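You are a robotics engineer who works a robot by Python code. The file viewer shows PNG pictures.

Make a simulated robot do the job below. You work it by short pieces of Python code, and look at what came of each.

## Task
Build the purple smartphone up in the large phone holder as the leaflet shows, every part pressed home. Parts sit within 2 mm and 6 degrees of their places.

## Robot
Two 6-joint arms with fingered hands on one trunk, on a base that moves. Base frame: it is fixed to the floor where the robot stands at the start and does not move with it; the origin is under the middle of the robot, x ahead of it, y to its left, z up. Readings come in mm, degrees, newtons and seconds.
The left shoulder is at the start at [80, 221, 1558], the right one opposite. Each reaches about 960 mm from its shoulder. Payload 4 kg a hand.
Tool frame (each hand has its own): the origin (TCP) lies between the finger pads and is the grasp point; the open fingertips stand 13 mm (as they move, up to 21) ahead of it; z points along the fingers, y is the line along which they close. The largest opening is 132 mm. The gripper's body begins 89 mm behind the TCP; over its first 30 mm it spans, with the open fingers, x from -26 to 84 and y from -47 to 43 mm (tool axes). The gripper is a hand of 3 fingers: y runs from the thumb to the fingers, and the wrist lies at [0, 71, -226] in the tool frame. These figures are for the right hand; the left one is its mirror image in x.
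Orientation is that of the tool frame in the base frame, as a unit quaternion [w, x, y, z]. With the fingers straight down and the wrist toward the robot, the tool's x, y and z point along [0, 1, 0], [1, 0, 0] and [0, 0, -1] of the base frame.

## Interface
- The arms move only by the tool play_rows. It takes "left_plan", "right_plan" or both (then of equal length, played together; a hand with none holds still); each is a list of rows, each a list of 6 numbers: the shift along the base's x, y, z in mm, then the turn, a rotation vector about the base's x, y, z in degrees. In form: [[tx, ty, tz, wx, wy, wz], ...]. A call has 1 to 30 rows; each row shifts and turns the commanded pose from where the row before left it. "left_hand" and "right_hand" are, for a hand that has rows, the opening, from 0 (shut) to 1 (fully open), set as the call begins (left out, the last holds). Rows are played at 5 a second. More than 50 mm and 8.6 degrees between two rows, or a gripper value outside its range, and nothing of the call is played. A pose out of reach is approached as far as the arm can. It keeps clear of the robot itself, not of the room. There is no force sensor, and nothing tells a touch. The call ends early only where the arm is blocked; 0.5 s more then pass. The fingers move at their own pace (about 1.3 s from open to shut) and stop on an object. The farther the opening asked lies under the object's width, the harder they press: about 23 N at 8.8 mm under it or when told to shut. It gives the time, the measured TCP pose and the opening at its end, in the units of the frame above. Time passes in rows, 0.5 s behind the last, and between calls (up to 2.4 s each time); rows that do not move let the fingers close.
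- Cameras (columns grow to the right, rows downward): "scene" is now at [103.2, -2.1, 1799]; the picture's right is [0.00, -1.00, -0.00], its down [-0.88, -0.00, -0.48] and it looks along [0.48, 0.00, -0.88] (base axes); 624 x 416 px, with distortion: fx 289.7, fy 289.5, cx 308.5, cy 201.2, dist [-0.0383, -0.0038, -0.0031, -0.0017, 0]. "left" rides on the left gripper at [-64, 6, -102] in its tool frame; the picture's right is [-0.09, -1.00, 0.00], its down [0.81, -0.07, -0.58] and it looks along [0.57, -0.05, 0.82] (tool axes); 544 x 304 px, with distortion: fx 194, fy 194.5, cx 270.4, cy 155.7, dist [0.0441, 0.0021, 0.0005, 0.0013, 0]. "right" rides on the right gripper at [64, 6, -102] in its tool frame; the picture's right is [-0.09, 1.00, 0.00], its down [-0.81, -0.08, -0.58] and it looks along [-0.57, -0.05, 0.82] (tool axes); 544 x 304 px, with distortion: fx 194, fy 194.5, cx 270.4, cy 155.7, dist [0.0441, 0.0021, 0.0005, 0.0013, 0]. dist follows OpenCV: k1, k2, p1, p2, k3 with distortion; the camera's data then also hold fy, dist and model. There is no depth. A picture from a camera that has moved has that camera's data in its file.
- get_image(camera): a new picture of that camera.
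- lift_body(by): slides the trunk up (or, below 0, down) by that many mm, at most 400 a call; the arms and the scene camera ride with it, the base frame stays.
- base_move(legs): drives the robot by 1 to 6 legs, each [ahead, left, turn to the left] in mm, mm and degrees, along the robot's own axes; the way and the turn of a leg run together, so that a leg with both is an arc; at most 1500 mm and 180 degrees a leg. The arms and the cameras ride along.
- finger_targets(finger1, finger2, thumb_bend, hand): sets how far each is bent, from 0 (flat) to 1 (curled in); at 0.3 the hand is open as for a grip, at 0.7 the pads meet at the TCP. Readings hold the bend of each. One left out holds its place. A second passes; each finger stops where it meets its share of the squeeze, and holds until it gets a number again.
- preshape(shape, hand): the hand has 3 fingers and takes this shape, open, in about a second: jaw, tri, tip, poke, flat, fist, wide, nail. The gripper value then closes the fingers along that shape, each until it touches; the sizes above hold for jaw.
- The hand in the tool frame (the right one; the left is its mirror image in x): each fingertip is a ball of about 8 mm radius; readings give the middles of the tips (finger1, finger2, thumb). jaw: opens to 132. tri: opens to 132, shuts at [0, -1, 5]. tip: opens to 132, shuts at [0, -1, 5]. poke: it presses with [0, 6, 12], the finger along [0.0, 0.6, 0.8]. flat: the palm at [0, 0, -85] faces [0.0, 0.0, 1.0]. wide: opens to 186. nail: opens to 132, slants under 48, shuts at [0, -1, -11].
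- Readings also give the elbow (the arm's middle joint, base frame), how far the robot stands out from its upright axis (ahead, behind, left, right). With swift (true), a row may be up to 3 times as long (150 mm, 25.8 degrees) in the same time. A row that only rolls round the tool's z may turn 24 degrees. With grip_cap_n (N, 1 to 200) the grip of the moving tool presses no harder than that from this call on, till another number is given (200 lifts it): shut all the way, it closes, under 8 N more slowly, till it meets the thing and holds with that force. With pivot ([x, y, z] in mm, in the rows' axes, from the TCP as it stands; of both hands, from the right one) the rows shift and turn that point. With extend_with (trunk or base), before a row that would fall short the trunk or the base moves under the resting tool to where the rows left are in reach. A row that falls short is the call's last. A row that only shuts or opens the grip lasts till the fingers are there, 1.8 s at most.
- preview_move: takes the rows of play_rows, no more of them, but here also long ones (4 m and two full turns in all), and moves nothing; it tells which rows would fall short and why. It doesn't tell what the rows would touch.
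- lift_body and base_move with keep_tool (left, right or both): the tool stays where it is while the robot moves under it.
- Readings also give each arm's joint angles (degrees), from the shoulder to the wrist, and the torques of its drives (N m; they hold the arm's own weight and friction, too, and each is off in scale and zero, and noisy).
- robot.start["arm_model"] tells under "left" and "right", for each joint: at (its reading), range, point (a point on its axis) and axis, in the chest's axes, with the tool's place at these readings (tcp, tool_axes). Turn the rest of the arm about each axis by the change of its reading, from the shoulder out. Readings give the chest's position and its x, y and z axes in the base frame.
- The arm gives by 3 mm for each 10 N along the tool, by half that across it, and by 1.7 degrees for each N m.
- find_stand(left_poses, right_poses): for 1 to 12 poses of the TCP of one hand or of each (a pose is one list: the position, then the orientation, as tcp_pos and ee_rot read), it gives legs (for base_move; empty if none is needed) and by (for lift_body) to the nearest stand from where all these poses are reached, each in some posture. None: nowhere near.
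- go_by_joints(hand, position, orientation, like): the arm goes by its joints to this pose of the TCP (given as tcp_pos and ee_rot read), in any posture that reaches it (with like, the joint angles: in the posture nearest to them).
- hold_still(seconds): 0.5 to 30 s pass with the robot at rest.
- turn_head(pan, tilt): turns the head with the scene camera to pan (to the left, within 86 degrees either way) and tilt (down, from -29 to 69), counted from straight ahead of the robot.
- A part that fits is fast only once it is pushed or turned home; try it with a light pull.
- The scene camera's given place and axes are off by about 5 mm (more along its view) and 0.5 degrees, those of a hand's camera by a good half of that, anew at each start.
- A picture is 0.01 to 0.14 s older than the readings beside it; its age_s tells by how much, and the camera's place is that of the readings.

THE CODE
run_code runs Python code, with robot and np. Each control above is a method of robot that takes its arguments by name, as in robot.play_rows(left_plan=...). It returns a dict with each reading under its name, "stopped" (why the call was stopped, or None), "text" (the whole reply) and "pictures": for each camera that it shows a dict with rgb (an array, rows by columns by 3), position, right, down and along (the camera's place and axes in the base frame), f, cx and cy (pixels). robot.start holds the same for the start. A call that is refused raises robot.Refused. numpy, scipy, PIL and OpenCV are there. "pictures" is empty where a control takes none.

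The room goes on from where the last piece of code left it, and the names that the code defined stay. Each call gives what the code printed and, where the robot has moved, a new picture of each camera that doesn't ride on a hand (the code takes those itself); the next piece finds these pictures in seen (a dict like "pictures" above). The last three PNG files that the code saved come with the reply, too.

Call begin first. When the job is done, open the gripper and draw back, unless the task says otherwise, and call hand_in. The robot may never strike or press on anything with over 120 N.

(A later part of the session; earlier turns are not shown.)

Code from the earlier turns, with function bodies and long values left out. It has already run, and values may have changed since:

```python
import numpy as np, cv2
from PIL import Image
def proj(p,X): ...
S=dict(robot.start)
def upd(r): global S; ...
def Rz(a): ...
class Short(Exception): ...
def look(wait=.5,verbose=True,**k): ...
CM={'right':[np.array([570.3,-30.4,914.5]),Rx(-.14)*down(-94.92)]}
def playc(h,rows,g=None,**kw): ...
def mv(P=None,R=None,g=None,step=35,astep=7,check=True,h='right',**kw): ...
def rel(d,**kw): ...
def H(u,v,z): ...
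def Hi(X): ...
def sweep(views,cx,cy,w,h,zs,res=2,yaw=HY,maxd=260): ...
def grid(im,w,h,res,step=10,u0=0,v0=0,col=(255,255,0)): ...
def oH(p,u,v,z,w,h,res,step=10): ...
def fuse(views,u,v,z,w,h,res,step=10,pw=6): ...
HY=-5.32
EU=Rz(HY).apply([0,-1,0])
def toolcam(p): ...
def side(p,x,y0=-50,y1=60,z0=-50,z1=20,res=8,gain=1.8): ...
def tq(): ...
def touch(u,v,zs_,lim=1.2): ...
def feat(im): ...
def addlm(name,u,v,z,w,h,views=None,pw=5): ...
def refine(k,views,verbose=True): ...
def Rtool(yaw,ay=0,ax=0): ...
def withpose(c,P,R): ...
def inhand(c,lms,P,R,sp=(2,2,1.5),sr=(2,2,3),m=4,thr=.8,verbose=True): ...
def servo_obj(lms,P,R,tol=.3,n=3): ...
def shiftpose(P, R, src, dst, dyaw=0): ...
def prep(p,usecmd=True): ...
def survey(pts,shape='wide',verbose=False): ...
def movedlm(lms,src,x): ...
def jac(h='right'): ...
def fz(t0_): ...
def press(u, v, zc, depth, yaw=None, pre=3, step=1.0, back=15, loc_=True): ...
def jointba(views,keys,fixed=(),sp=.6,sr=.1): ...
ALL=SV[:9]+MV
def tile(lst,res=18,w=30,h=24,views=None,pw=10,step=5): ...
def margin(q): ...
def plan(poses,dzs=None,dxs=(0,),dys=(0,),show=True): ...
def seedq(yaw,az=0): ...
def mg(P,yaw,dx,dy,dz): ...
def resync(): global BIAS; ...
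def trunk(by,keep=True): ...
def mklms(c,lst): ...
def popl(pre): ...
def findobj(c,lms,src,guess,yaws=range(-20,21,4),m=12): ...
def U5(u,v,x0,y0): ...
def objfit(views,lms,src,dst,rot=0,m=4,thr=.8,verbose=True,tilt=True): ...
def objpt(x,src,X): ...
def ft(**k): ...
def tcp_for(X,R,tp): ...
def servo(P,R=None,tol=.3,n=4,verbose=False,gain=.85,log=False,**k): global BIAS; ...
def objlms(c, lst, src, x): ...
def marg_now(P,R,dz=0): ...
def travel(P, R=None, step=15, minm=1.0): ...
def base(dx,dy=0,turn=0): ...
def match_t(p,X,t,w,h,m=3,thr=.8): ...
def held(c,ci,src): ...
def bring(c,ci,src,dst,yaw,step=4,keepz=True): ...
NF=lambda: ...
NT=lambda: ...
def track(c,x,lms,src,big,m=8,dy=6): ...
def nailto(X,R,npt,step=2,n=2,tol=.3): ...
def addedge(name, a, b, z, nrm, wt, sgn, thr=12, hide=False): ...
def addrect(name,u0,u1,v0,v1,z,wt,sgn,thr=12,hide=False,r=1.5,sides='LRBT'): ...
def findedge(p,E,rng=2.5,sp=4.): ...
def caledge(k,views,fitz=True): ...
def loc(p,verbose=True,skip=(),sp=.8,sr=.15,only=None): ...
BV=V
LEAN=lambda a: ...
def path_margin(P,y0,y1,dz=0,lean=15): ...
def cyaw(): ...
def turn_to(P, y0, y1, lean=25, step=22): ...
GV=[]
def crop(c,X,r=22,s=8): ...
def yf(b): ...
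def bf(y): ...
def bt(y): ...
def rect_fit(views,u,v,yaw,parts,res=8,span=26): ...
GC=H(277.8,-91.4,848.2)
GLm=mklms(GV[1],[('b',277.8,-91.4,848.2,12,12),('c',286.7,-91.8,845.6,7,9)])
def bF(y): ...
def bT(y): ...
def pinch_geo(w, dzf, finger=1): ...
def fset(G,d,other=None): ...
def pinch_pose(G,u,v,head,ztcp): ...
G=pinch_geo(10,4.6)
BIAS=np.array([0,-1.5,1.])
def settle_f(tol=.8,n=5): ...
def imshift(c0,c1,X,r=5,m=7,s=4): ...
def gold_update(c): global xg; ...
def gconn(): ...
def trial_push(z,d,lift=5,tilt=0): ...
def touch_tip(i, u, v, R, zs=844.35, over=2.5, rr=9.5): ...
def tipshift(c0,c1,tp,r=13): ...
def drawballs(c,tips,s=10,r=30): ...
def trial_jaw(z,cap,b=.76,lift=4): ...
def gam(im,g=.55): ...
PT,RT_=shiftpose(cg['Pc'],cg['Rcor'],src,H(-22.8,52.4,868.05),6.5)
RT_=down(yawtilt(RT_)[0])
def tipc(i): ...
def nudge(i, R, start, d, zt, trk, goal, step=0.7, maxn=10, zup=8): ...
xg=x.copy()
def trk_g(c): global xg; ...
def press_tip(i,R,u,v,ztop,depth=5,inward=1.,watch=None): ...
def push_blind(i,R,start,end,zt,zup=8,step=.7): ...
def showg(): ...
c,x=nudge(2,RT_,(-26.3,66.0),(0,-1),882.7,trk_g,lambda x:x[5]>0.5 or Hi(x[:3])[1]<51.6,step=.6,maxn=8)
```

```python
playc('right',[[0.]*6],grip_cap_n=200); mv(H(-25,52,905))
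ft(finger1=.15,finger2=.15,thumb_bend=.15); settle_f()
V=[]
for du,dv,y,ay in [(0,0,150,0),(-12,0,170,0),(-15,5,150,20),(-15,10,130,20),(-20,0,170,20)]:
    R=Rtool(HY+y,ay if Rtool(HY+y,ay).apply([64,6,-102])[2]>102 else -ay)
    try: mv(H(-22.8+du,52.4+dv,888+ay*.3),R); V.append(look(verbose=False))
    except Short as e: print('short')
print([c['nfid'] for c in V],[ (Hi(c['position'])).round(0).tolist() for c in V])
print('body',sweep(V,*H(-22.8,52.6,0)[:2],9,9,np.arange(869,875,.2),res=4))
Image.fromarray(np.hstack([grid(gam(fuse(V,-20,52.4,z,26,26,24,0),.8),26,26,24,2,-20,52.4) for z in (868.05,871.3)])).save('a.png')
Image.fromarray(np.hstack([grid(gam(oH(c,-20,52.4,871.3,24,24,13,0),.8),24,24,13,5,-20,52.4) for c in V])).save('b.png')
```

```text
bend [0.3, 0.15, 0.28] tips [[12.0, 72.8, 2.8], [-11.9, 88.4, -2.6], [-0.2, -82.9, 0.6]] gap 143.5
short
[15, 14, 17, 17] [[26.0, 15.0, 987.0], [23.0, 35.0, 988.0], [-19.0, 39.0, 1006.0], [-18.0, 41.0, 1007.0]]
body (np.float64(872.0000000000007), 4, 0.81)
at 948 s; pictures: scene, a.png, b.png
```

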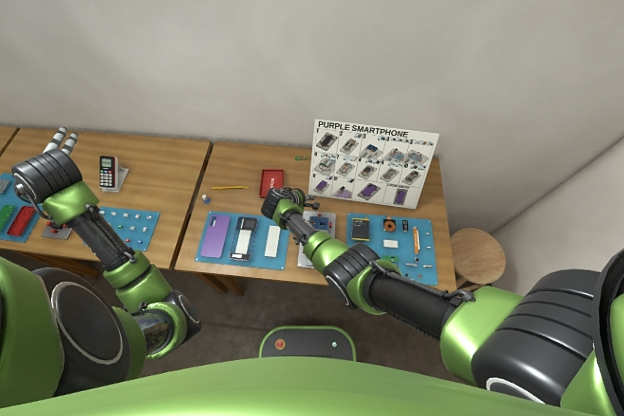

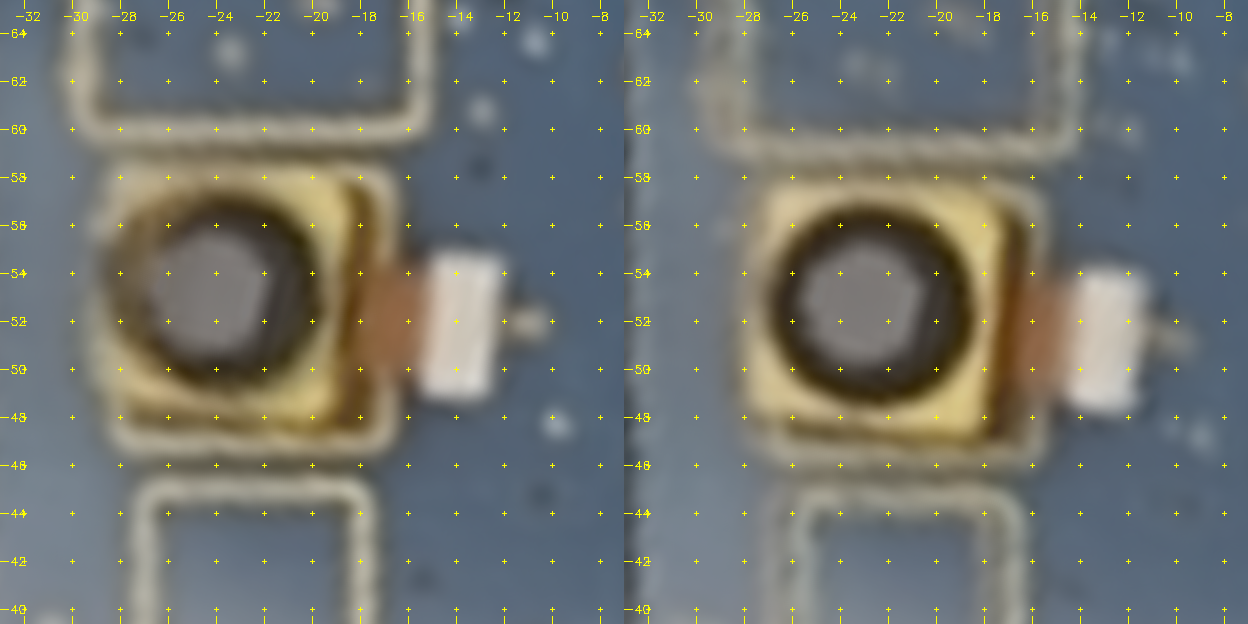

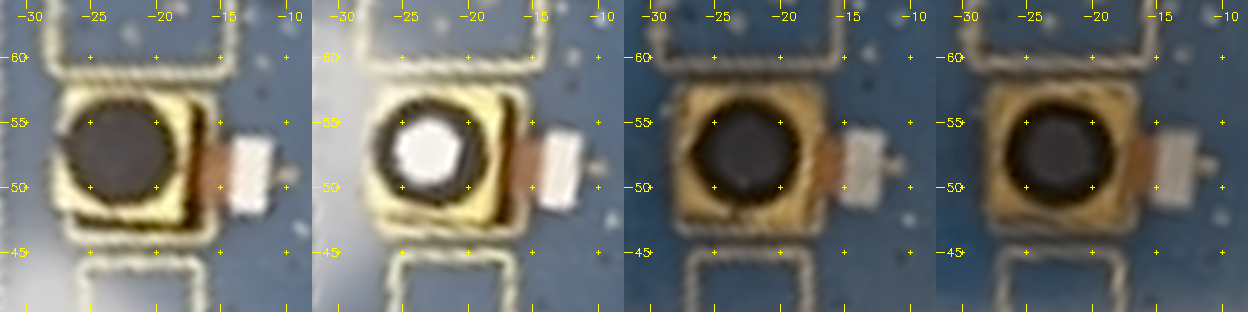

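```python
def blob(c,u,v,z,w,h,fn,res=16):
    im=oH(c,u,v,z,w,h,res,0).astype(float); m=fn(im); lab,n=ndi.label(m); 
    if n==0: return None
    k=np.argmax(ndi.sum(m,lab,range(1,n+1)))+1; m=ndi.binary_fill_holes(lab==k); yy,xx=np.nonzero(m)
    U=(xx+.5)/res-w/2+u; Vv=h/2-(yy+.5)/res+v; C=np.cov(U,Vv); ang=.5*np.degrees(np.arctan2(2*C[0,1],C[0,0]-C[1,1]))
    return np.array([U.mean(),Vv.mean(),ang,m.sum()/res**2])
import scipy.ndimage as ndi
def half(im,ch=2):
    g=im[...,ch] if ch is not None else im.mean(2); return g
def meas(c,u,v,z0):
    def fc(im):
        g=im[...,0]+im[...,1]; hi=np.percentile(g,85); lo=np.percentile(g,25); return g>(hi+lo)/2
    def fl(im):
        g=im[...,0]-im[...,2]; hi=np.percentile(g,90); lo=np.percentile(g,20); return g<(hi+lo)/2
    a=blob(c,u+9.3,v-.7,z0+1.25,5.5,9,fc); b=blob(c,u,v,z0+3.6,9,9,fl)
    print('conn',a.round(2),'lens',b.round(2),'angle',np.degrees(np.arctan2(a[1]-b[1],a[0]-b[0])).round(1))
for c in V: meas(c,-22.7,52.6,868.05)
print('on mat at first'); 
for c in GV: meas(c,277.8,-91.3,844.35)
def edge_angle(im,res,sig=.35):
    g=cv2.GaussianBlur(im.astype(np.float32),(0,0),sig*res); gx=cv2.Sobel(g,cv2.CV_32F,1,0); gy=-cv2.Sobel(g,cv2.CV_32F,0,1); z=gx+1j*gy
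    return z
for c in V+GV:
    u,v,z0=(-22.7,52.6,868.05) if any(c is k for k in V) else (277.8,-91.3,844.35)
    im=oH(c,u+9,v-.7,z0+1.25,6,9,16,0); z=edge_angle(im[...,1],16); print('conn edges',(np.degrees(np.angle((z**4/np.abs(z+1e-6)**2).sum()))/4).round(1),end='; ')
```

```text
conn [-13.48  51.58  84.76  16.56] lens [-23.03  52.83 -24.42  49.05] angle -7.4
conn [-13.58  51.6   83.21  16.4 ] lens [-23.27  52.99 -38.44  56.66] angle -8.1
conn [-13.5   51.67  82.01  18.95] lens [-22.61  52.58  84.93  51.38] angle -5.7
conn [-13.47  51.57  81.06  18.85] lens [-22.54  52.42  69.92  52.39] angle -5.3
on mat at first
conn [286.8  -91.82  87.53  16.59] lens [277.33 -91.06  -0.13  49.64] angle -4.6
conn [286.77 -91.86  89.1   16.45] lens [277.51 -90.93 -83.92  53.06] angle -5.8
conn [286.74 -91.89  88.3   17.62] lens [277.72 -90.96  72.8   55.05] angle -5.9
conn edges -5.4; conn edges -7.7; conn edges -6.1; conn edges -5.3; conn edges -1.8; conn edges -1.7; conn edges -1.6;
at 948 s; pictures: none, as the robot has not moved
```

```python
def topview(u,v,yaw,zc=1000,ay=25):
    # camera straight above (u,v) at height zc
    R=Rtool(HY+yaw,ay)
    if R.apply([64,6,-102])[2]<102: R=Rtool(HY+yaw,-ay)
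    return H(u,v,zc)-R.apply([62,7,-101]),R
V2=[]
rng=np.random.default_rng(1)
for y in (150,140,130,120,110,125,145):
    for k in range(2):
        P,R=topview(-22+rng.uniform(-4,4),52+rng.uniform(-4,4),y,1003)
        try: mv(P,R); V2.append(look(verbose=False))
        except Short as e: print('short',y)
print(P[2],[c['nfid'] for c in V2])
for c in V2: meas(c,-22.7,52.6,868.05)
F=fuse(V2,-20,52.4,871.3,26,26,24,0); F2=fuse(V2,-20,52.4,869.3,26,26,24,0)
def sharp(F): return np.clip(F*2.2-1.2*cv2.GaussianBlur(F.astype(np.float32),(0,0),14),0,255).astype(np.uint8)
Image.fromarray(np.hstack([grid(gam(sharp(f),.6),26,26,24,2,-20,52.4) for f in (F,F2)])).save('a.png')
```

```text
short 150
short 150
short 140
short 140
short 130
short 130
short 120
short 120
short 110
short 110
short 125
short 125
short 145
short 145
885.2605812813749 []
Traceback (most recent call last):
  File "code135", line 16, in <module>
    F=fuse(V2,-20,52.4,871.3,26,26,24,0); F2=fuse(V2,-20,52.4,869.3,26,26,24,0)
  File "code30", line 50, in fuse
    im=(acc/(ws[...,None]+1e-12)).astype(np.uint8)
             ~~^^^^^^^^^^
TypeError: 'int' object is not subscriptable
at 948 s; pictures: scene
```

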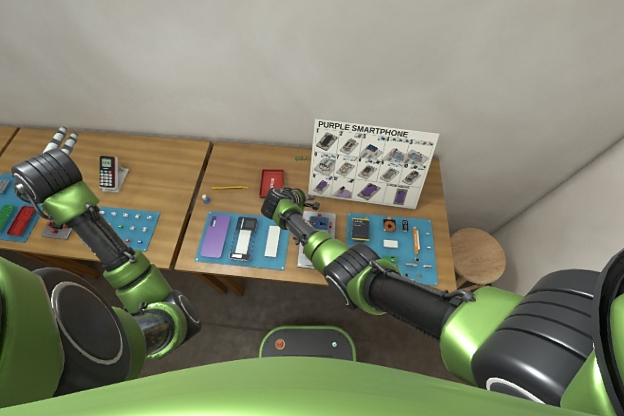

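```python
mv(H(-25,52,905),HY+150); trunk(-50)
V2=[]
for y in (170,160,150,140,130,145,165):
    for k in range(2):
        P,R=topview(-20+rng.uniform(-4,4),50+rng.uniform(-4,4),y,1007,20)
        try: mv(P,R); V2.append(look(verbose=False))
        except Short as e: print('short',y)
print(P[2],[c['nfid'] for c in V2])
for c in V2: meas(c,-22.7,52.6,868.05)
F=fuse(V2,-20,52.4,871.3,26,26,24,0); F2=fuse(V2,-20,52.4,869.3,26,26,24,0)
def sharp(F): return np.clip(F*2.2-1.2*cv2.GaussianBlur(F.astype(np.float32),(0,0),14),0,255).astype(np.uint8)
Image.fromarray(np.hstack([grid(gam(sharp(f),.6),26,26,24,2,-20,52.4) for f in (F,F2)])).save('a.png')
```

```text
trunk 1582.9 -> 1536.7 read-cmd [-1.9  0.8 -1.3]
890.8857964144318 [15, 14, 16, 15, 14, 15, 15, 15, 14, 15, 14, 15, 16, 16]
conn [-13.61  51.43  82.44  17.47] lens [-22.52  52.68  78.88  52.29] angle -8.0
conn [-13.58  51.64  81.64  18.99] lens [-22.6   52.75  72.36  51.11] angle -7.0
conn [-13.69  51.51  83.43  18.18] lens [-22.55  52.58  72.4   51.09] angle -6.9
conn [-13.65  51.47  87.04  17.39] lens [-22.61  52.59 -22.06  51.56] angle -7.1
conn [-13.65  51.53  83.78  17.79] lens [-22.54  52.5   81.71  49.41] angle -6.2
conn [-13.53  51.6   83.6   19.27] lens [-22.55  52.59  74.75  50.02] angle -6.3
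conn [-13.69  51.54  84.6   17.79] lens [-22.63  52.57 -38.94  51.42] angle -6.6
conn [-13.57  51.44  82.71  18.34] lens [-22.66  52.55  12.97  49.96] angle -6.9
conn [-13.57  51.61  84.43  19.2 ] lens [-22.51  52.5  -18.75  50.35] angle -5.7
conn [-13.55  51.59  82.12  18.86] lens [-22.7   52.52 -32.17  54.54] angle -5.8
conn [-13.51  51.62  83.82  17.91] lens [-22.58  52.47 -13.15  50.  ] angle -5.3
conn [-13.71  51.57  82.38  17.42] lens [-22.59  52.52 -71.24  49.29] angle -6.1
conn [-13.58  51.42  86.37  17.34] lens [-22.59  52.55 -30.72  50.43] angle -7.1
conn [-13.66  51.47  81.89  18.44] lens [-22.79  52.7  -28.5   53.47] angle -7.6
at 971 s; pictures: scene, a.png
```

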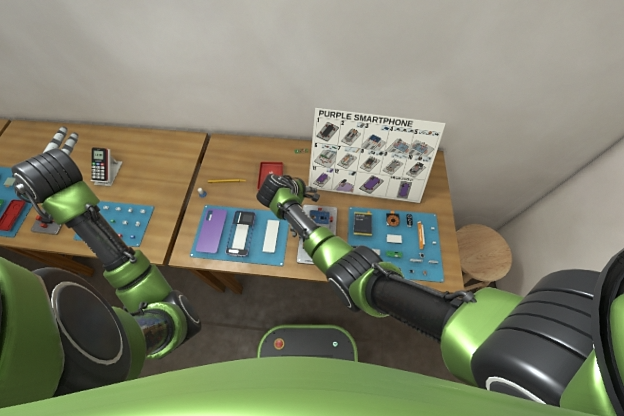

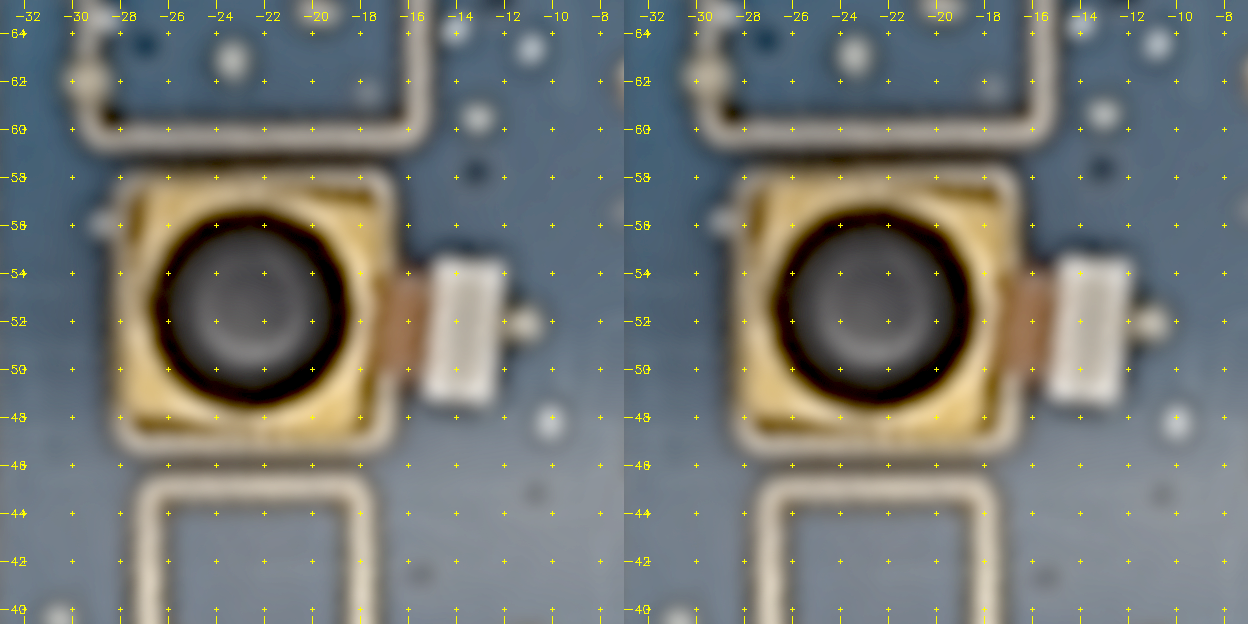

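```python
VV=BV+V+V2[::3]
zs=np.arange(866.5,870,.1)
for nm,u,v,w,h in [('black outline',-22.8,36,14,4),('black L',-27.3,40,4,9),('big top',-22.8,74,17,4),('ear',4.25,77,18,3),('front',24.25,71.9,12,12),('dots',-6,62,7,9),('dots2',3,36,10,6),('dots3',-10,46,8,10),('shield edge',14,63.2,20,3),('chip',10,52.5,14,14)]:
    print(nm,sweep(VV,*H(u,v,0)[:2],w,h,zs,res=4))
print('conn',sweep(V+V2[::3],*H(-13.3,51.6,0)[:2],4,7,np.arange(867.5,871,.1),res=4))
print('lens',sweep(V+V2[::3],*H(-22.7,52.6,0)[:2],9,9,np.arange(870,874,.1),res=4))
print('on mat: lens',sweep(GV+ALL,*H(277.8,-91.3,0)[:2],9,9,np.arange(846,850,.1),res=4),'conn',sweep(GV+ALL,*H(287,-91.8,0)[:2],4,7,np.arange(844,847,.1),res=4))
```

```text
black outline (np.float64(868.1000000000004), 13, 0.87)
black L (np.float64(868.4000000000004), 13, 0.84)
big top (np.float64(868.3000000000004), 13, 0.9)
ear (np.float64(868.6000000000005), 13, 0.94)
front (np.float64(868.4000000000004), 13, 0.91)
dots (np.float64(868.3000000000004), 13, 0.95)
dots2 (np.float64(868.1000000000004), 13, 0.8)
dots3 (np.float64(867.4000000000002), 13, 0.56)
shield edge (np.float64(868.5000000000005), 13, 0.93)
chip (np.float64(868.4000000000004), 13, 0.96)
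conn (np.float64(869.1000000000004), 9, 0.97)
lens (np.float64(871.9000000000004), 9, 0.88)
on mat: lens (np.float64(848.6000000000006), 11, 0.88) conn (np.float64(845.6000000000004), 12, 0.92)
at 971 s; pictures: none, as the robot has not moved
```

```python
mv(H(-25,52,905),HY+150); fset(G,3,.12); settle_f(); print(S['right_fingertips'])
c=look(verbose=False); BIAS=c['cmd']-c['Pc']
c=push_blind(0,RT_,(-12.6,42.5),(-12.6,48.6),882.0); fset(G,6,.12); showg(); c=look(verbose=False); meas(c,-22.7,52.6,868.05)
```

```text
bend [0.56, 0.13, 0.67] tips [[12.0, 28.2, 10.9], [-12.0, 91.8, -3.8], [0.1, -15.1, 4.6]] gap 30.5
[[11.7, 14.3, 6.0], [-12.0, 91.8, -3.8], [0.6, -15.2, 3.3]]
servo [-16.03, 61.15, 883.48] [150.8, 0.15, -0.5] err [-0.29 -0.06  0.02] n 14 bias [ 1.5 -0.8  1.8]
  tip [-12.5   48.92 882.81] [11.8, 12.6, 5.1] [ 0.6  0.8  0.9 -0.  -0.2 -0.   0.1]
bend [0.65, 0.13, 0.64] tips [[11.9, 15.9, 4.2], [-12.0, 91.8, -3.8], [-0.1, -17.3, 3.7]] gap 20.9
objfit n 2 centre [-23.12  52.7  871.06] rot(u,v,z) [ 0.   -0.    7.27] rms 0.02
conn [-13.89  53.17 -84.58  16.59] lens [-23.21  52.71 -47.99  51.19] angle 2.8
at 988 s; pictures: scene, a.png
```

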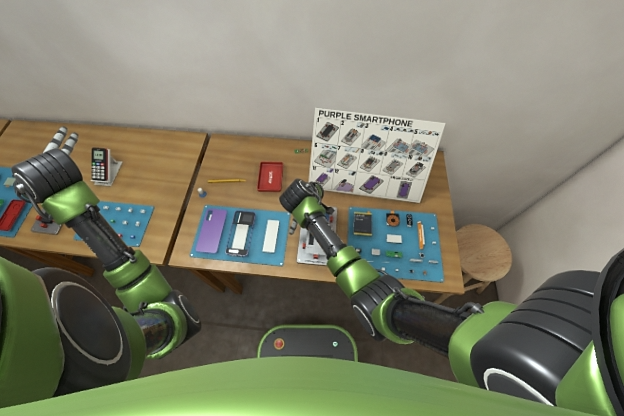

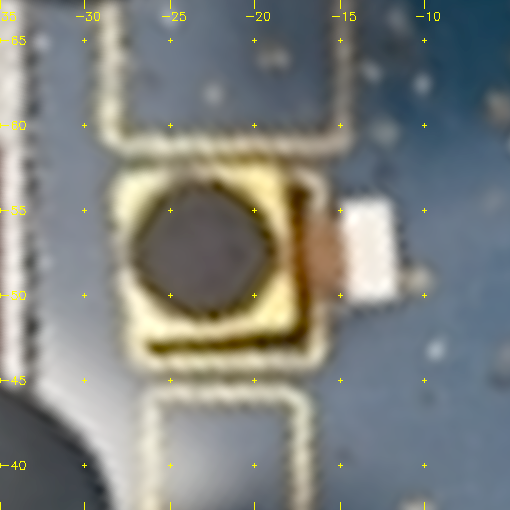

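```python
def conn_pos(c,u,v,z,w=5.5,h=10):
    def fc(im):
        g=im[...,0]+im[...,1]-0*im[...,2]; hi=np.percentile(g,85); lo=np.percentile(g,25); return g>(hi+lo)/2
    return blob(c,u,v,z,w,h,fc)
cs=[]
def trk_c(c):
    cs.append(c); x=objfit([c],{'c':GLm['c']},GC,np.r_[xg[:2],871.6],xg[5],thr=.5,tilt=False,verbose=False)
    if x is None: print('lost'); return None
    X=Hi(x[:3]+Rz(x[5]).apply(GLm['c']['X']-GC)); print('conn',X.round(2)); return X
xg[2]=871.6; trk_c(c)
c,x=nudge(2,RT_,(-11.8,61.0),(0,-1),882.1,trk_c,lambda X:X[1]<52.75,step=.5,maxn=12)
Image.fromarray(np.hstack([gam(oH(k,-16,54,869.3,20,20,12,0),.7) for k in cs[-6:]])).save('b.png'); showg()
```

```text
conn [-14.16  53.26 868.98]
servo [-20.3, 46.06, 883.5] [150.52, 0.2, -0.43] err [-0.08  0.07  0.1 ] n 14 bias [ 1.2 -0.7  1.8]
  tip [-12.41  61.04 882.2 ] conn [-14.16  53.03 868.94]
  tip [-12.28  60.36 882.11] conn [-14.14  52.71 868.89]
conn [-14.18  53.31 868.98]
objfit n 2 centre [-23.06  52.68 871.23] rot(u,v,z) [0.   0.   7.32] rms 0.01
at 997 s; pictures: scene, b.png, a.png
```

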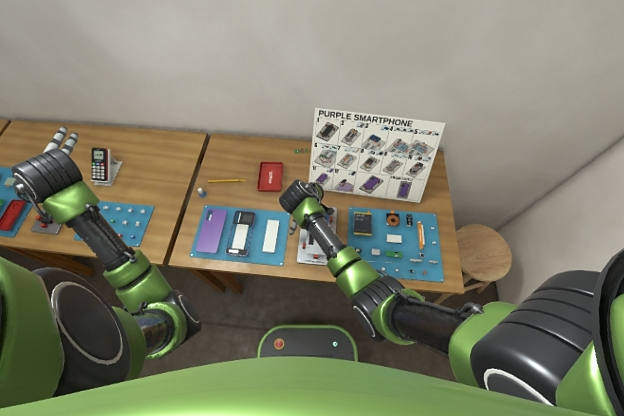

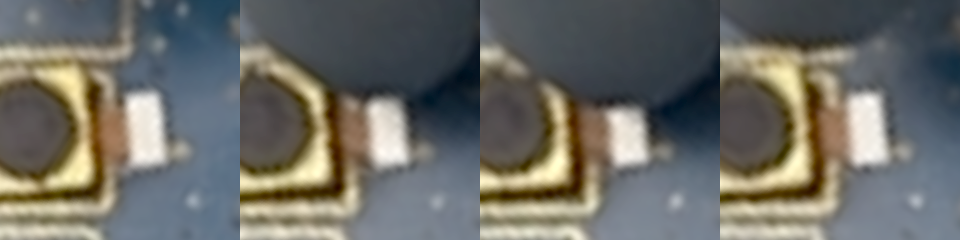

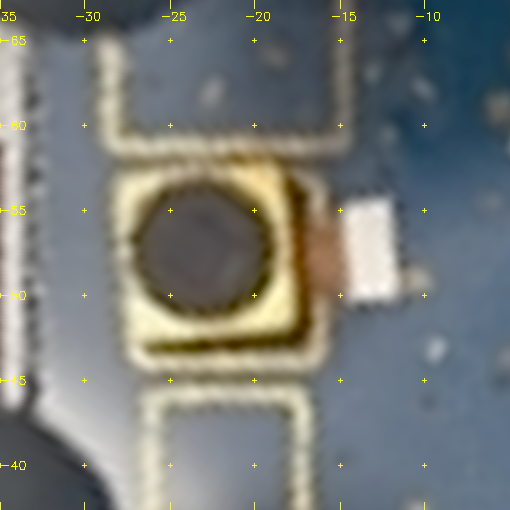

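```python
def edge1(c,p,d,z,half=2.,wid=2.,sign=1,ch=None,res=12):
    # position along d (u,v unit) of the strongest brightness edge near point p, averaged across wid
    d=np.array(d,float); n=np.array([-d[1],d[0]]); s=np.arange(-half-.5,half+.5,1/res); t=np.linspace(-wid/2,wid/2,7)
    X=np.array([H(*(np.array(p)+a*d+b*n),z) for a in s for b in t]); uv=proj(c,X).astype(np.float32)
    g=cv2.remap(c['rgb'].astype(np.float32),uv[:,:1],uv[:,1:],cv2.INTER_CUBIC).reshape(len(s),len(t),3).mean(1)
    g=g.mean(1) if ch is None else g@np.array(ch,float); dg=sign*ndi.gaussian_filter1d(g,.3*res,order=1); dg[:6]=dg[-6:]=-1e9; i=dg.argmax()
    return float(s[i]+np.dot(p,d)),float(dg[i]*res)
def trk_e(c):
    cs.append(c); e=edge1(c,(-13.9,49.7),(0,1),869.1); print('edge',np.round(e,2)); return e[0]
print([round(edge1(k,(-13.9,49.7),(0,1),869.1)[0],2) for k in cs],[round(edge1(k,(-13.9,48.7),(0,1),869.1)[0],2) for k in V])
c,x=nudge(2,RT_,(-11.6,60.0),(0,-1),882.1,trk_e,lambda e:e<49.75,step=.45,maxn=10)
Image.fromarray(np.hstack([gam(oH(k,-16,54,869.3,20,20,12,0),.7) for k in cs[-6:]])).save('b.png'); showg()
```

```text
[50.28, 50.45, 50.45, 50.45] [48.7, 48.7, 48.78, 48.7]
servo [-20.36, 43.69, 883.77] [150.84, 0.38, -0.05] err [ 0.68  0.09 -0.17] n 13 bias [ 1.9 -0.9  1.8]
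  tip [-12.47  61.1  882.02] edge [ 50.45 143.37]
  tip [-12.4   60.04 881.76] edge [ 50.53 129.67]
  tip [-12.11  60.12 882.26] edge [ 50.45 129.22]
  tip [-11.91  59.26 881.83] edge [50.53 97.43]
  tip [-11.8   59.2  882.27] edge [ 50.37 106.28]
  tip [-11.67  58.47 881.77] edge [50.28 29.28]
  tip [-11.62  58.08 881.84] edge [50.45 58.58]
  tip [-11.6   58.16 881.84] edge [50.37 69.12]
  tip [-11.35  57.45 882.09] edge [50.2  71.56]
  tip [-11.33  57.09 882.19] edge [50.03 53.16]
edge [ 50.37 132.2 ]
objfit n 2 centre [-22.99  52.59 871.53] rot(u,v,z) [ 0.   -0.    7.51] rms 0.0
at 1009 s; pictures: scene, b.png, a.png
```

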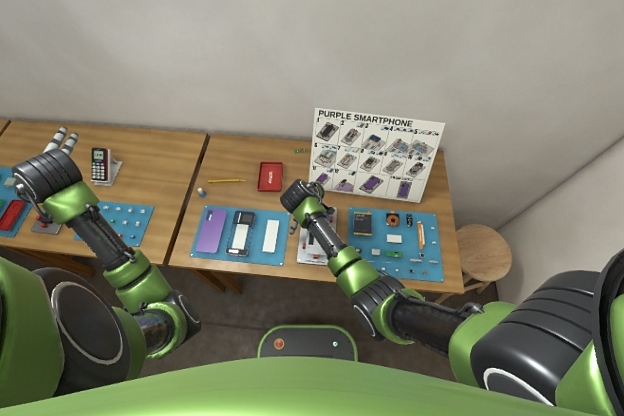

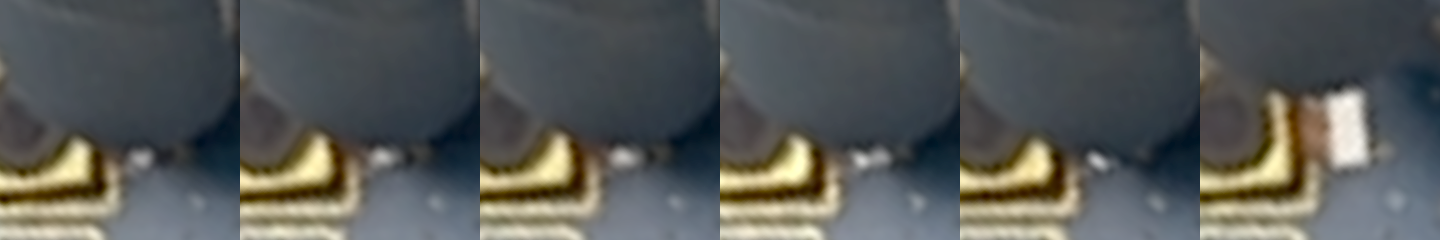

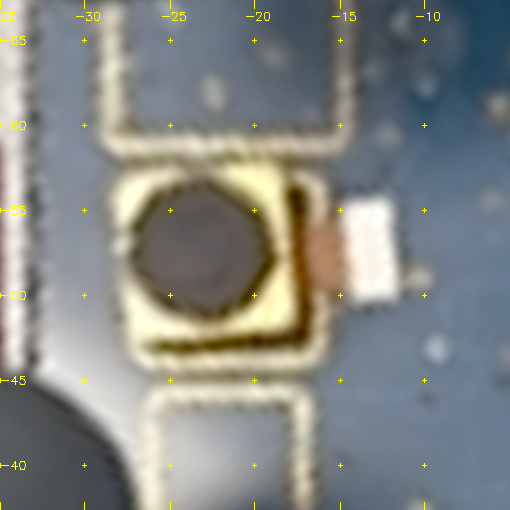

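```python
c=push_blind(2,RT_,(-12.0,60.0),(-12.0,55.3),882.0,step=.6); showg(); c=look(verbose=False); trk_e(c)
```

```text
servo [-20.67, 44.36, 884.09] [150.51, 0.19, -0.01] err [ 0.1   0.19 -0.59] n 14 bias [1.3 0.3 2.1]
  tip [-13.05  56.31 883.17] [-0.1, -16.6, 5.0] [-0.8 -1.5  0.  -0.6  0.4 -0.4  0. ]
objfit n 2 centre [-23.17  52.74 870.94] rot(u,v,z) [-0.    0.    7.39] rms 0.02
edge [ 50.45 150.54]
at 1020 s; pictures: scene, a.png
```

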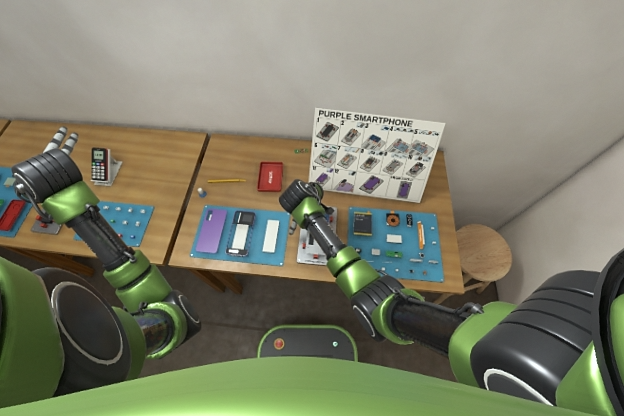

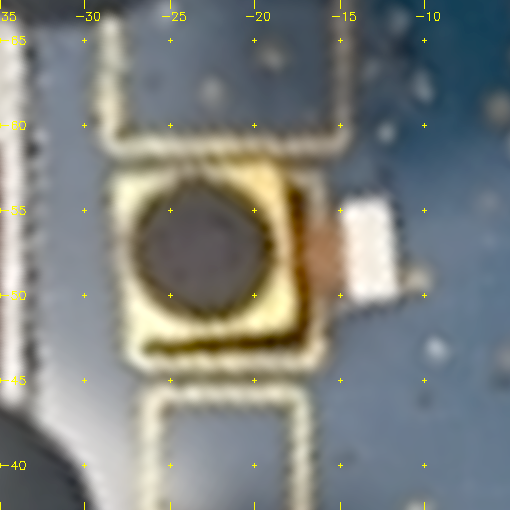

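```python
fset(G,3,.12)
o=press_tip(0,RT_,-22.9,52.6,872.0,8.75,watch=H(-13.8,53,869.1))
print([round(edge1(k,(-13.9,49.7),(0,1),869.1)[0],2) for k in o])
Image.fromarray(np.hstack([gam(oH(k,-18,52,869.1,20,20,9,0),.7) for k in o])).save('b.png')
fset(G,6,.12); showg()
```

```text
bend [0.67, 0.13, 0.67] tips [[11.8, 12.9, 5.3], [-12.0, 91.8, -3.8], [-0.4, -14.1, 3.6]] gap 14.8
servo [-27.92, 68.6, 887.69] [150.53, 0.31, -0.09] err [ 0.24 -0.51  0.31] n 12 bias [ 1.1 -1.   2.1]
 d 0.0 [ 0.07 -0.02  0.64] 13 F 1.1 [11.8, 12.9, 5.3] (array([1., 1.]), array([0.9, 1.1]))
 d 1.25 [ 0.19 -0.13  0.36] 13 F 1.9 [11.8, 12.9, 5.3] (array([0.75, 1.5 ]), array([0.8, 1.5]))
 d 2.5 [ 0.08  0.01 -0.04] 12 F 1.9 [11.8, 12.9, 5.3] (array([0.75, 1.5 ]), array([0.9, 1.5]))
 d 3.75 [0.05 0.32 0.14] 13 F 3.5 [11.8, 12.9, 5.3] (array([1.  , 1.25]), array([1.3, 1.1]))
 d 5.0 [-0.26 -0.11  0.14] 12 F 6.7 [12.2, 12.6, 5.4] (array([0.  , 1.25]), array([0.4, 1.1]))
 d 6.25 [ 0.01  0.41 -0.25] 13 F 8.2 [11.9, 12.5, 5.2] (array([1. , 1.5]), array([1.4, 1.2]))
 d 7.5 [ 0.07  0.49 -0.14] 12 F 10.8 [11.9, 12.5, 5.2] (array([1.  , 1.25]), array([1.6, 1.1]))
 d 8.75 [-0.05  0.41 -0.43] 13 F 9.8 [11.9, 12.5, 5.2] (array([0.75, 1.5 ]), array([1.3, 1.2]))
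[50.12, 50.2, 50.28, 50.37, 50.37, 50.45, 50.37, 50.45, 50.62]
bend [0.65, 0.13, 0.66] tips [[12.5, 15.8, 4.9], [-12.0, 91.8, -3.8], [0.1, -16.6, 3.8]] gap 20.5
objfit n 2 centre [-23.01  52.73 871.31] rot(u,v,z) [0.   0.   7.53] rms 0.01
at 1034 s; pictures: scene, b.png, a.png
```

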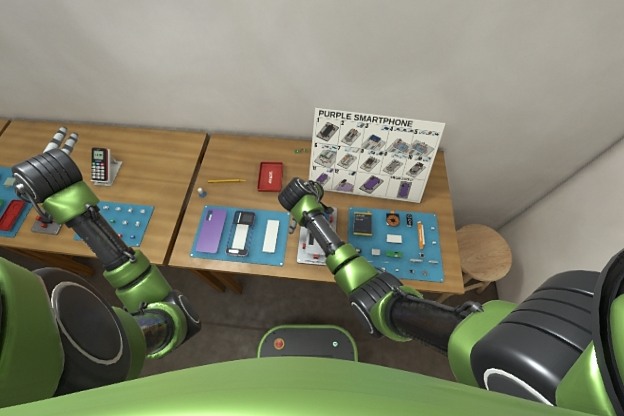

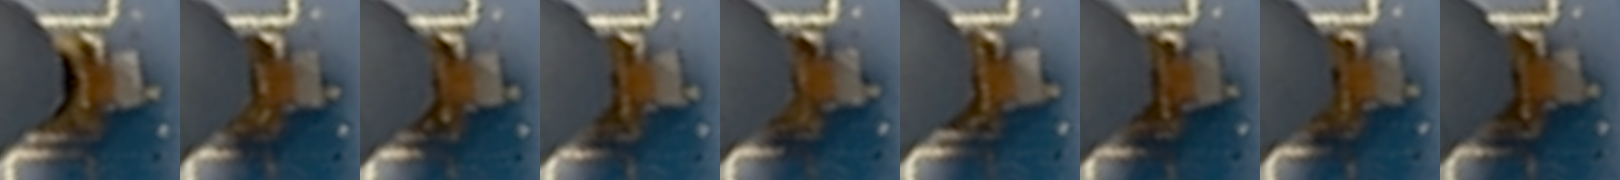

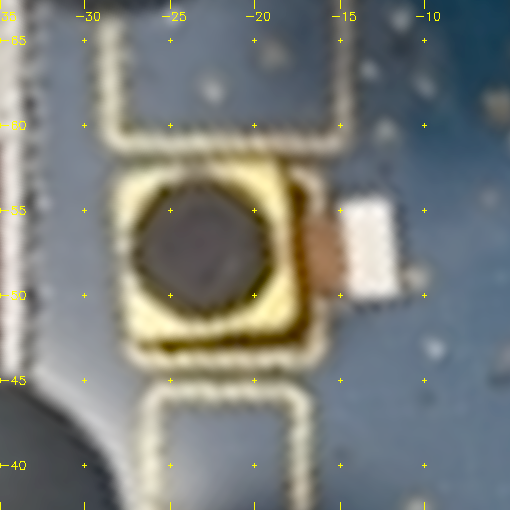

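```python
fset(G,3,.12); P,R=pinch_pose(G,-23.0,52.6,180+5.5,882.5)
mv(P+BIAS+[0,0,8],R); mv(P+BIAS+[0,0,2],R,step=3,check=False); c=servo(P+[0,0,2],R,n=2); mv(P+BIAS,R,step=1,check=False)
playc('right',[[0.]*6],grip_cap_n=3); cs=[look(verbose=False)]
ft(finger1=.76,thumb_bend=.76,finger2=.12); settle_f(); cs.append(look(verbose=False,wait=0)); print(S['right_fingertips'])
X0=H(-23,52.6,0)
def twist(X,a,step=1.5):
    P_,R_=shiftpose(CM['right'][0]-BIAS,CM['right'][1],np.r_[X[:2],0],np.r_[X[:2],0],a); mv(P_+BIAS,R_,step=1,astep=step,check=False)
twist(X0,-5); cs.append(look(verbose=False))
print([(Hi(k['Pc']).round(2).tolist(),round(edge1(k,(-13.9,49.7),(0,1),869.1)[0],2)) for k in cs])
Image.fromarray(np.hstack([grid(gam(oH(k,-18,52,869.1,20,20,20,0),.6),20,20,20,2,-18,52) for k in cs])).save('b.png')
```

```text
bend [0.67, 0.13, 0.67] tips [[11.6, 12.8, 5.2], [-12.0, 91.8, -3.8], [-0.1, -14.1, 3.7]] gap 14.7
servo [-28.6, 55.7, 884.92] [154.88, -0.02, -0.09] err [-0.75  0.14 -0.42] n 13 bias [ 0.8 -0.3  1.2]
bend [0.69, 0.13, 0.75] tips [[12.3, 10.3, 3.9], [-12.0, 91.8, -3.8], [0.3, -5.0, 0.8]] gap 4.3
[[12.3, 10.3, 3.9], [-12.0, 91.8, -3.8], [-0.1, -5.0, 1.5]]
[([-28.94, 54.69, 882.14], 50.53), ([-28.78, 55.46, 882.08], 50.12), ([-28.2, 54.92, 882.16], 50.12)]
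at 1045 s; pictures: scene, b.png
```

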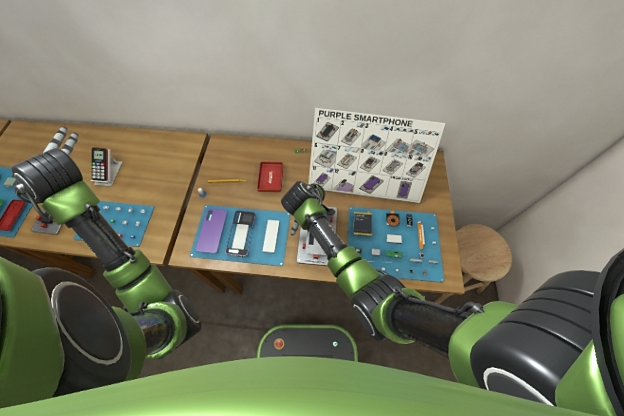

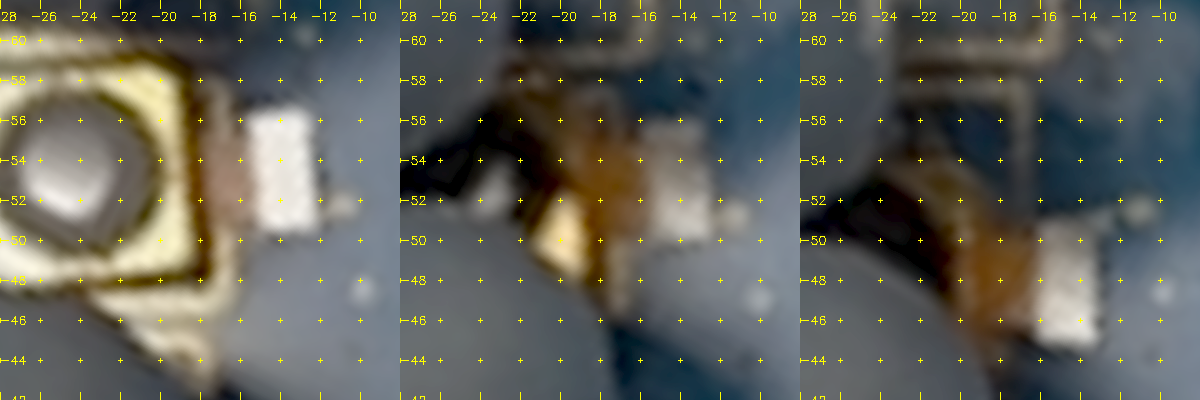

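```python
print(S['right_fingertips'],S['right_bend'])
playc('right',[[0.]*6],grip_cap_n=30); rel([0,0,.5],check=False); fset(G,7,.12); rel([0,0,10],step=4); c=look(verbose=False)
P_,y_=findobj(c,GLm,GC,H(-23.5,48,871.6),range(-20,21,4),5); xg=objfit([c],GLm,GC,P_,y_,thr=.5,tilt=False)
Image.fromarray(grid(gam(oH(c,-20,50,871.3,30,30,17,0),.7),30,30,17,5,-20,50)).save('a.png')
rel([0,0,10],step=10); playc('right',[[0.]*6],grip_cap_n=200)
CAL=[]
for who in (0,2):
    for b in (.66,.68,.70,.72,.74,.76,.78,.80):
        k={'finger1':b if who==0 else .6,'thumb_bend':b if who==2 else .6,'finger2':.12}
        upd(robot.finger_targets(hand='right',**k)); upd(robot.hold_still(seconds=.5)); c=look(verbose=False,wait=0); CAL.append((who,b,S['right_fingertips'][who],S['right_bend'][who],c)); print(CAL[-1][:4])
```

```text
[[12.2, 12.1, 4.3], [-12.0, 91.8, -3.8], [-0.3, -1.0, 0.6]] [0.68, 0.13, 0.74]
bend [0.64, 0.13, 0.64] tips [[11.9, 17.9, 5.9], [-12.0, 91.8, -3.8], [0.0, -18.8, 5.0]] gap 24.5
findobj 0.73 8 [-24.6  47.1 871.6]
objfit n 2 centre [-24.78  47.16 871.13] rot(u,v,z) [-0.    0.    4.98] rms 0.01
(0, 0.66, [12.4, 15.1, 5.2], 0.66)
(0, 0.68, [11.5, 12.0, 4.7], 0.68)
(0, 0.7, [11.1, 7.5, 5.1], 0.7)
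(0, 0.72, [11.6, 4.9, 3.1], 0.72)
(0, 0.74, [11.4, 1.1, -0.6], 0.74)
(0, 0.76, [12.4, -1.5, -1.8], 0.76)
(0, 0.78, [12.4, -5.2, -4.3], 0.78)
(0, 0.8, [12.5, -8.7, -8.6], 0.8)
(2, 0.66, [-1.1, -15.1, 3.3], 0.67)
(2, 0.68, [-0.1, -13.1, 4.3], 0.68)
(2, 0.7, [-0.4, -8.6, 4.0], 0.7)
(2, 0.72, [0.9, -6.3, 2.6], 0.73)
(2, 0.74, [-0.9, -2.6, 2.2], 0.74)
(2, 0.76, [-0.6, -1.4, 0.1], 0.76)
(2, 0.78, [-0.1, 2.5, -2.6], 0.79)
(2, 0.8, [0.1, 5.4, -3.6], 0.8)
at 1072 s; pictures: scene, a.png
```

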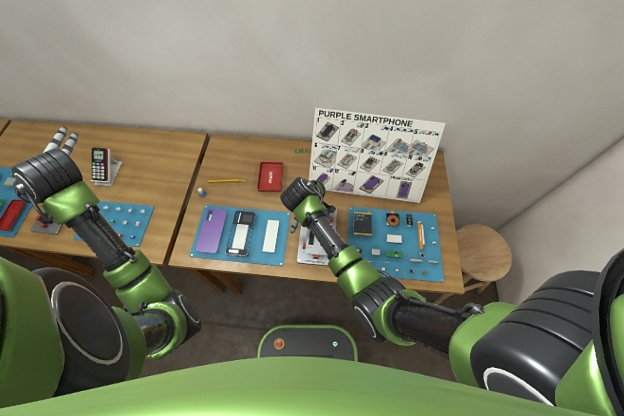

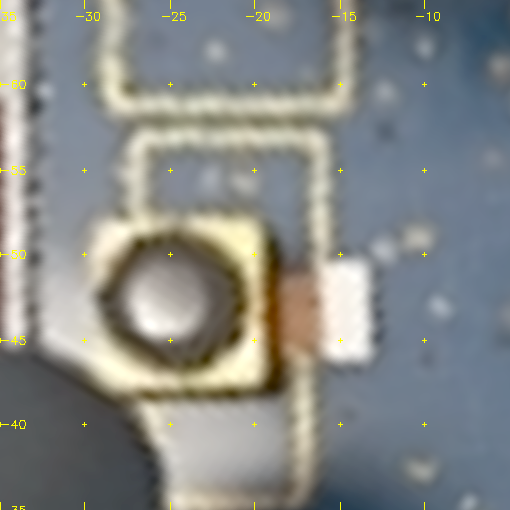

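```python
def lookg(name='a.png',guess=None):
    global xg
    mv(H(-30,53,893)+BIAS,RT_); c=look(verbose=False)
    P_,y_=findobj(c,GLm,GC,np.r_[xg[:2],871.6] if guess is None else guess,range(-16,17,4),5); x=objfit([c],GLm,GC,P_,y_,thr=.5,tilt=False)
    if x is not None: xg=x
    Image.fromarray(grid(gam(oH(c,-20,50,871.3,30,30,17,0),.7),30,30,17,5,-20,50)).save(name); return c
fset(G,5,.12); settle_f(); c=lookg()
c=push_blind(0,RT_,(-37.5,47.5),(-33.2,47.5),883.0); c=lookg()
```

```text
bend [0.66, 0.13, 0.65] tips [[12.0, 14.4, 5.0], [-12.0, 91.8, -3.8], [-0.5, -18.5, 4.0]] gap 19.1
findobj 0.75 4 [-24.5  47.2 871.6]
objfit n 2 centre [-24.94  47.34 870.54] rot(u,v,z) [ 0.   -0.    4.43] rms 0.03
servo [-40.75, 65.93, 884.26] [150.97, 0.29, -0.03] err [0.03 0.05 0.24] n 9 bias [1.  0.2 1.7]
  tip [-32.57  47.58 882.66] [12.0, 14.4, 5.0] [-0.8  0.9  0.4  0.5 -0.  -0.2 -0. ]
findobj 0.85 4 [-23.2  47.  871.6]
objfit n 2 centre [-23.49  47.2  870.64] rot(u,v,z) [ 0.   -0.    4.85] rms 0.03
at 1084 s; pictures: scene, a.png
```

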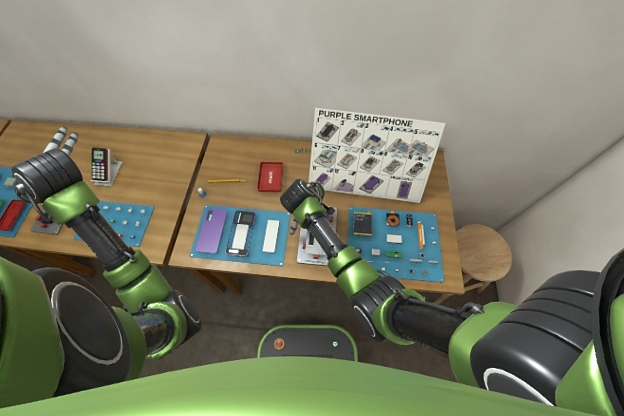

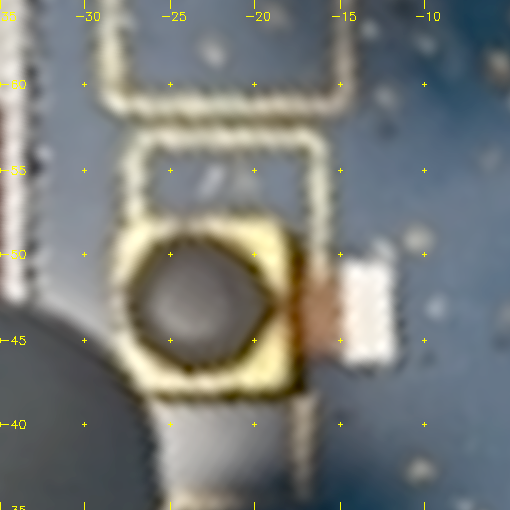

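```python
c=push_blind(0,RT_,(-23.3,35.0),(-23.3,41.2),883.0); c=lookg(guess=H(-23,51,871.6))
```

```text
servo [-27.31, 52.99, 884.76] [150.52, 0.14, -0.21] err [ 0.23 -0.64 -0.26] n 12 bias [ 1.2 -0.5  1.8]
  tip [-21.81  41.21 882.36] [11.9, 14.2, 5.1] [-1.7  1.1 -0.2 -0.4 -0.2  0.   0. ]
findobj 0.82 4 [-22.6  52.3 871.6]
objfit n 2 centre [-22.6   52.4  871.31] rot(u,v,z) [-0.   0.   3.7] rms 0.01
at 1093 s; pictures: scene, a.png
```

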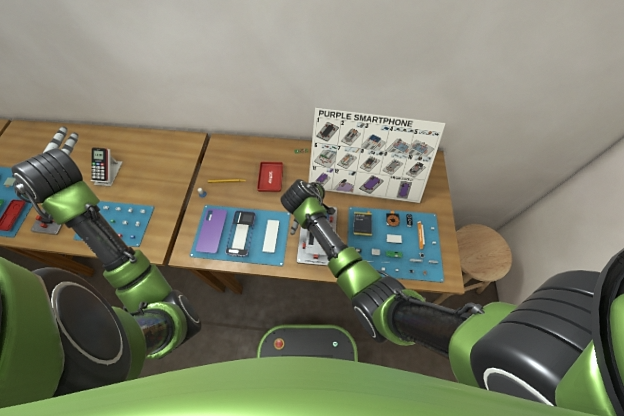

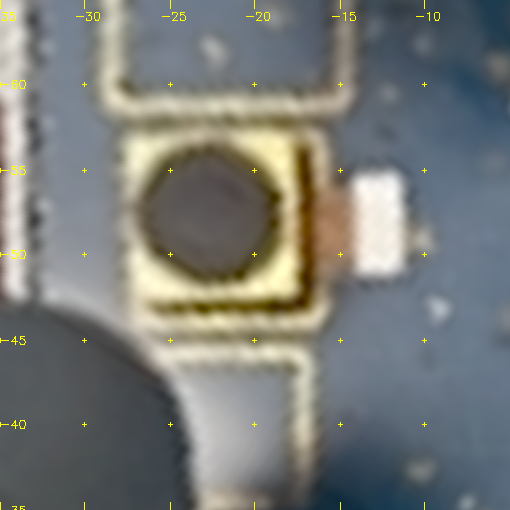

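```python
fset(G,3,.12)
o=press_tip(0,RT_,-22.7,52.4,872.0,7.5,watch=H(-13.6,52.6,869.1))
print([round(edge1(k,(-13.7,49.7),(0,1),869.1)[0],2) for k in o])
Image.fromarray(np.hstack([gam(oH(k,-18,52,869.1,20,20,9,0),.7) for k in o])).save('b.png')
fset(G,5,.12); c=lookg()
```

```text
bend [0.67, 0.13, 0.66] tips [[11.7, 12.5, 5.3], [-12.0, 91.8, -3.8], [-0.2, -13.8, 4.0]] gap 14.7
servo [-26.97, 67.86, 888.17] [150.5, 0.35, -0.13] err [ 0.51  0.41 -0.17] n 13 bias [1.4 0.1 2.1]
 d 0.0 [-0.74  0.42  0.44] 12 F 1.1 [11.7, 12.5, 5.3] (array([-0.25, -1.25]), array([ 0.2, -1.4]))
 d 1.25 [-0.55  0.26 -0.17] 13 F 1.6 [12.3, 13.0, 3.5] (array([0.25, 0.  ]), array([ 0.2, -0.6]))
 d 2.5 [-0.84 -0.08  1.19] 12 F 5.3 [12.2, 11.7, 6.0] (array([-0.75, -0.75]), array([-0.5, -1.4]))
 d 3.75 [-0.91 -0.14 -0.81] 13 F 3.5 [12.0, 12.3, 4.9] (array([-0.75,  0.5 ]), array([-0.6, -0.3]))
 d 5.0 [ 0.15  1.92 -2.94] 12 F 10.5 [11.5, 12.5, 2.8] (array([3.75, 1.  ]), array([3.3, 0.5]))
 d 6.25 [ 0.05  1.67 -3.17] 12 F 11.7 [11.8, 9.2, 3.1] (array([4.25, 1.  ]), array([3. , 0.7]))
 d 7.5 [ 0.39  2.44 -3.38] 12 F 15.9 [11.8, 9.2, 3.1] (array([5.75, 1.25]), array([4.5, 0.6]))
[49.28, 49.7, 49.7, 49.62, 49.87, 49.62, 49.28, 49.12]
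bend [0.66, 0.13, 0.65] tips [[12.2, 15.1, 4.5], [-12.0, 91.8, -3.8], [-0.4, -17.3, 4.0]] gap 18.5
findobj 0.84 4 [-23.3  52.1 871.6]
objfit n 2 centre [-23.44  52.3  871.07] rot(u,v,z) [ 0.   -0.    4.04] rms 0.02
at 1110 s; pictures: scene, b.png, a.png
```

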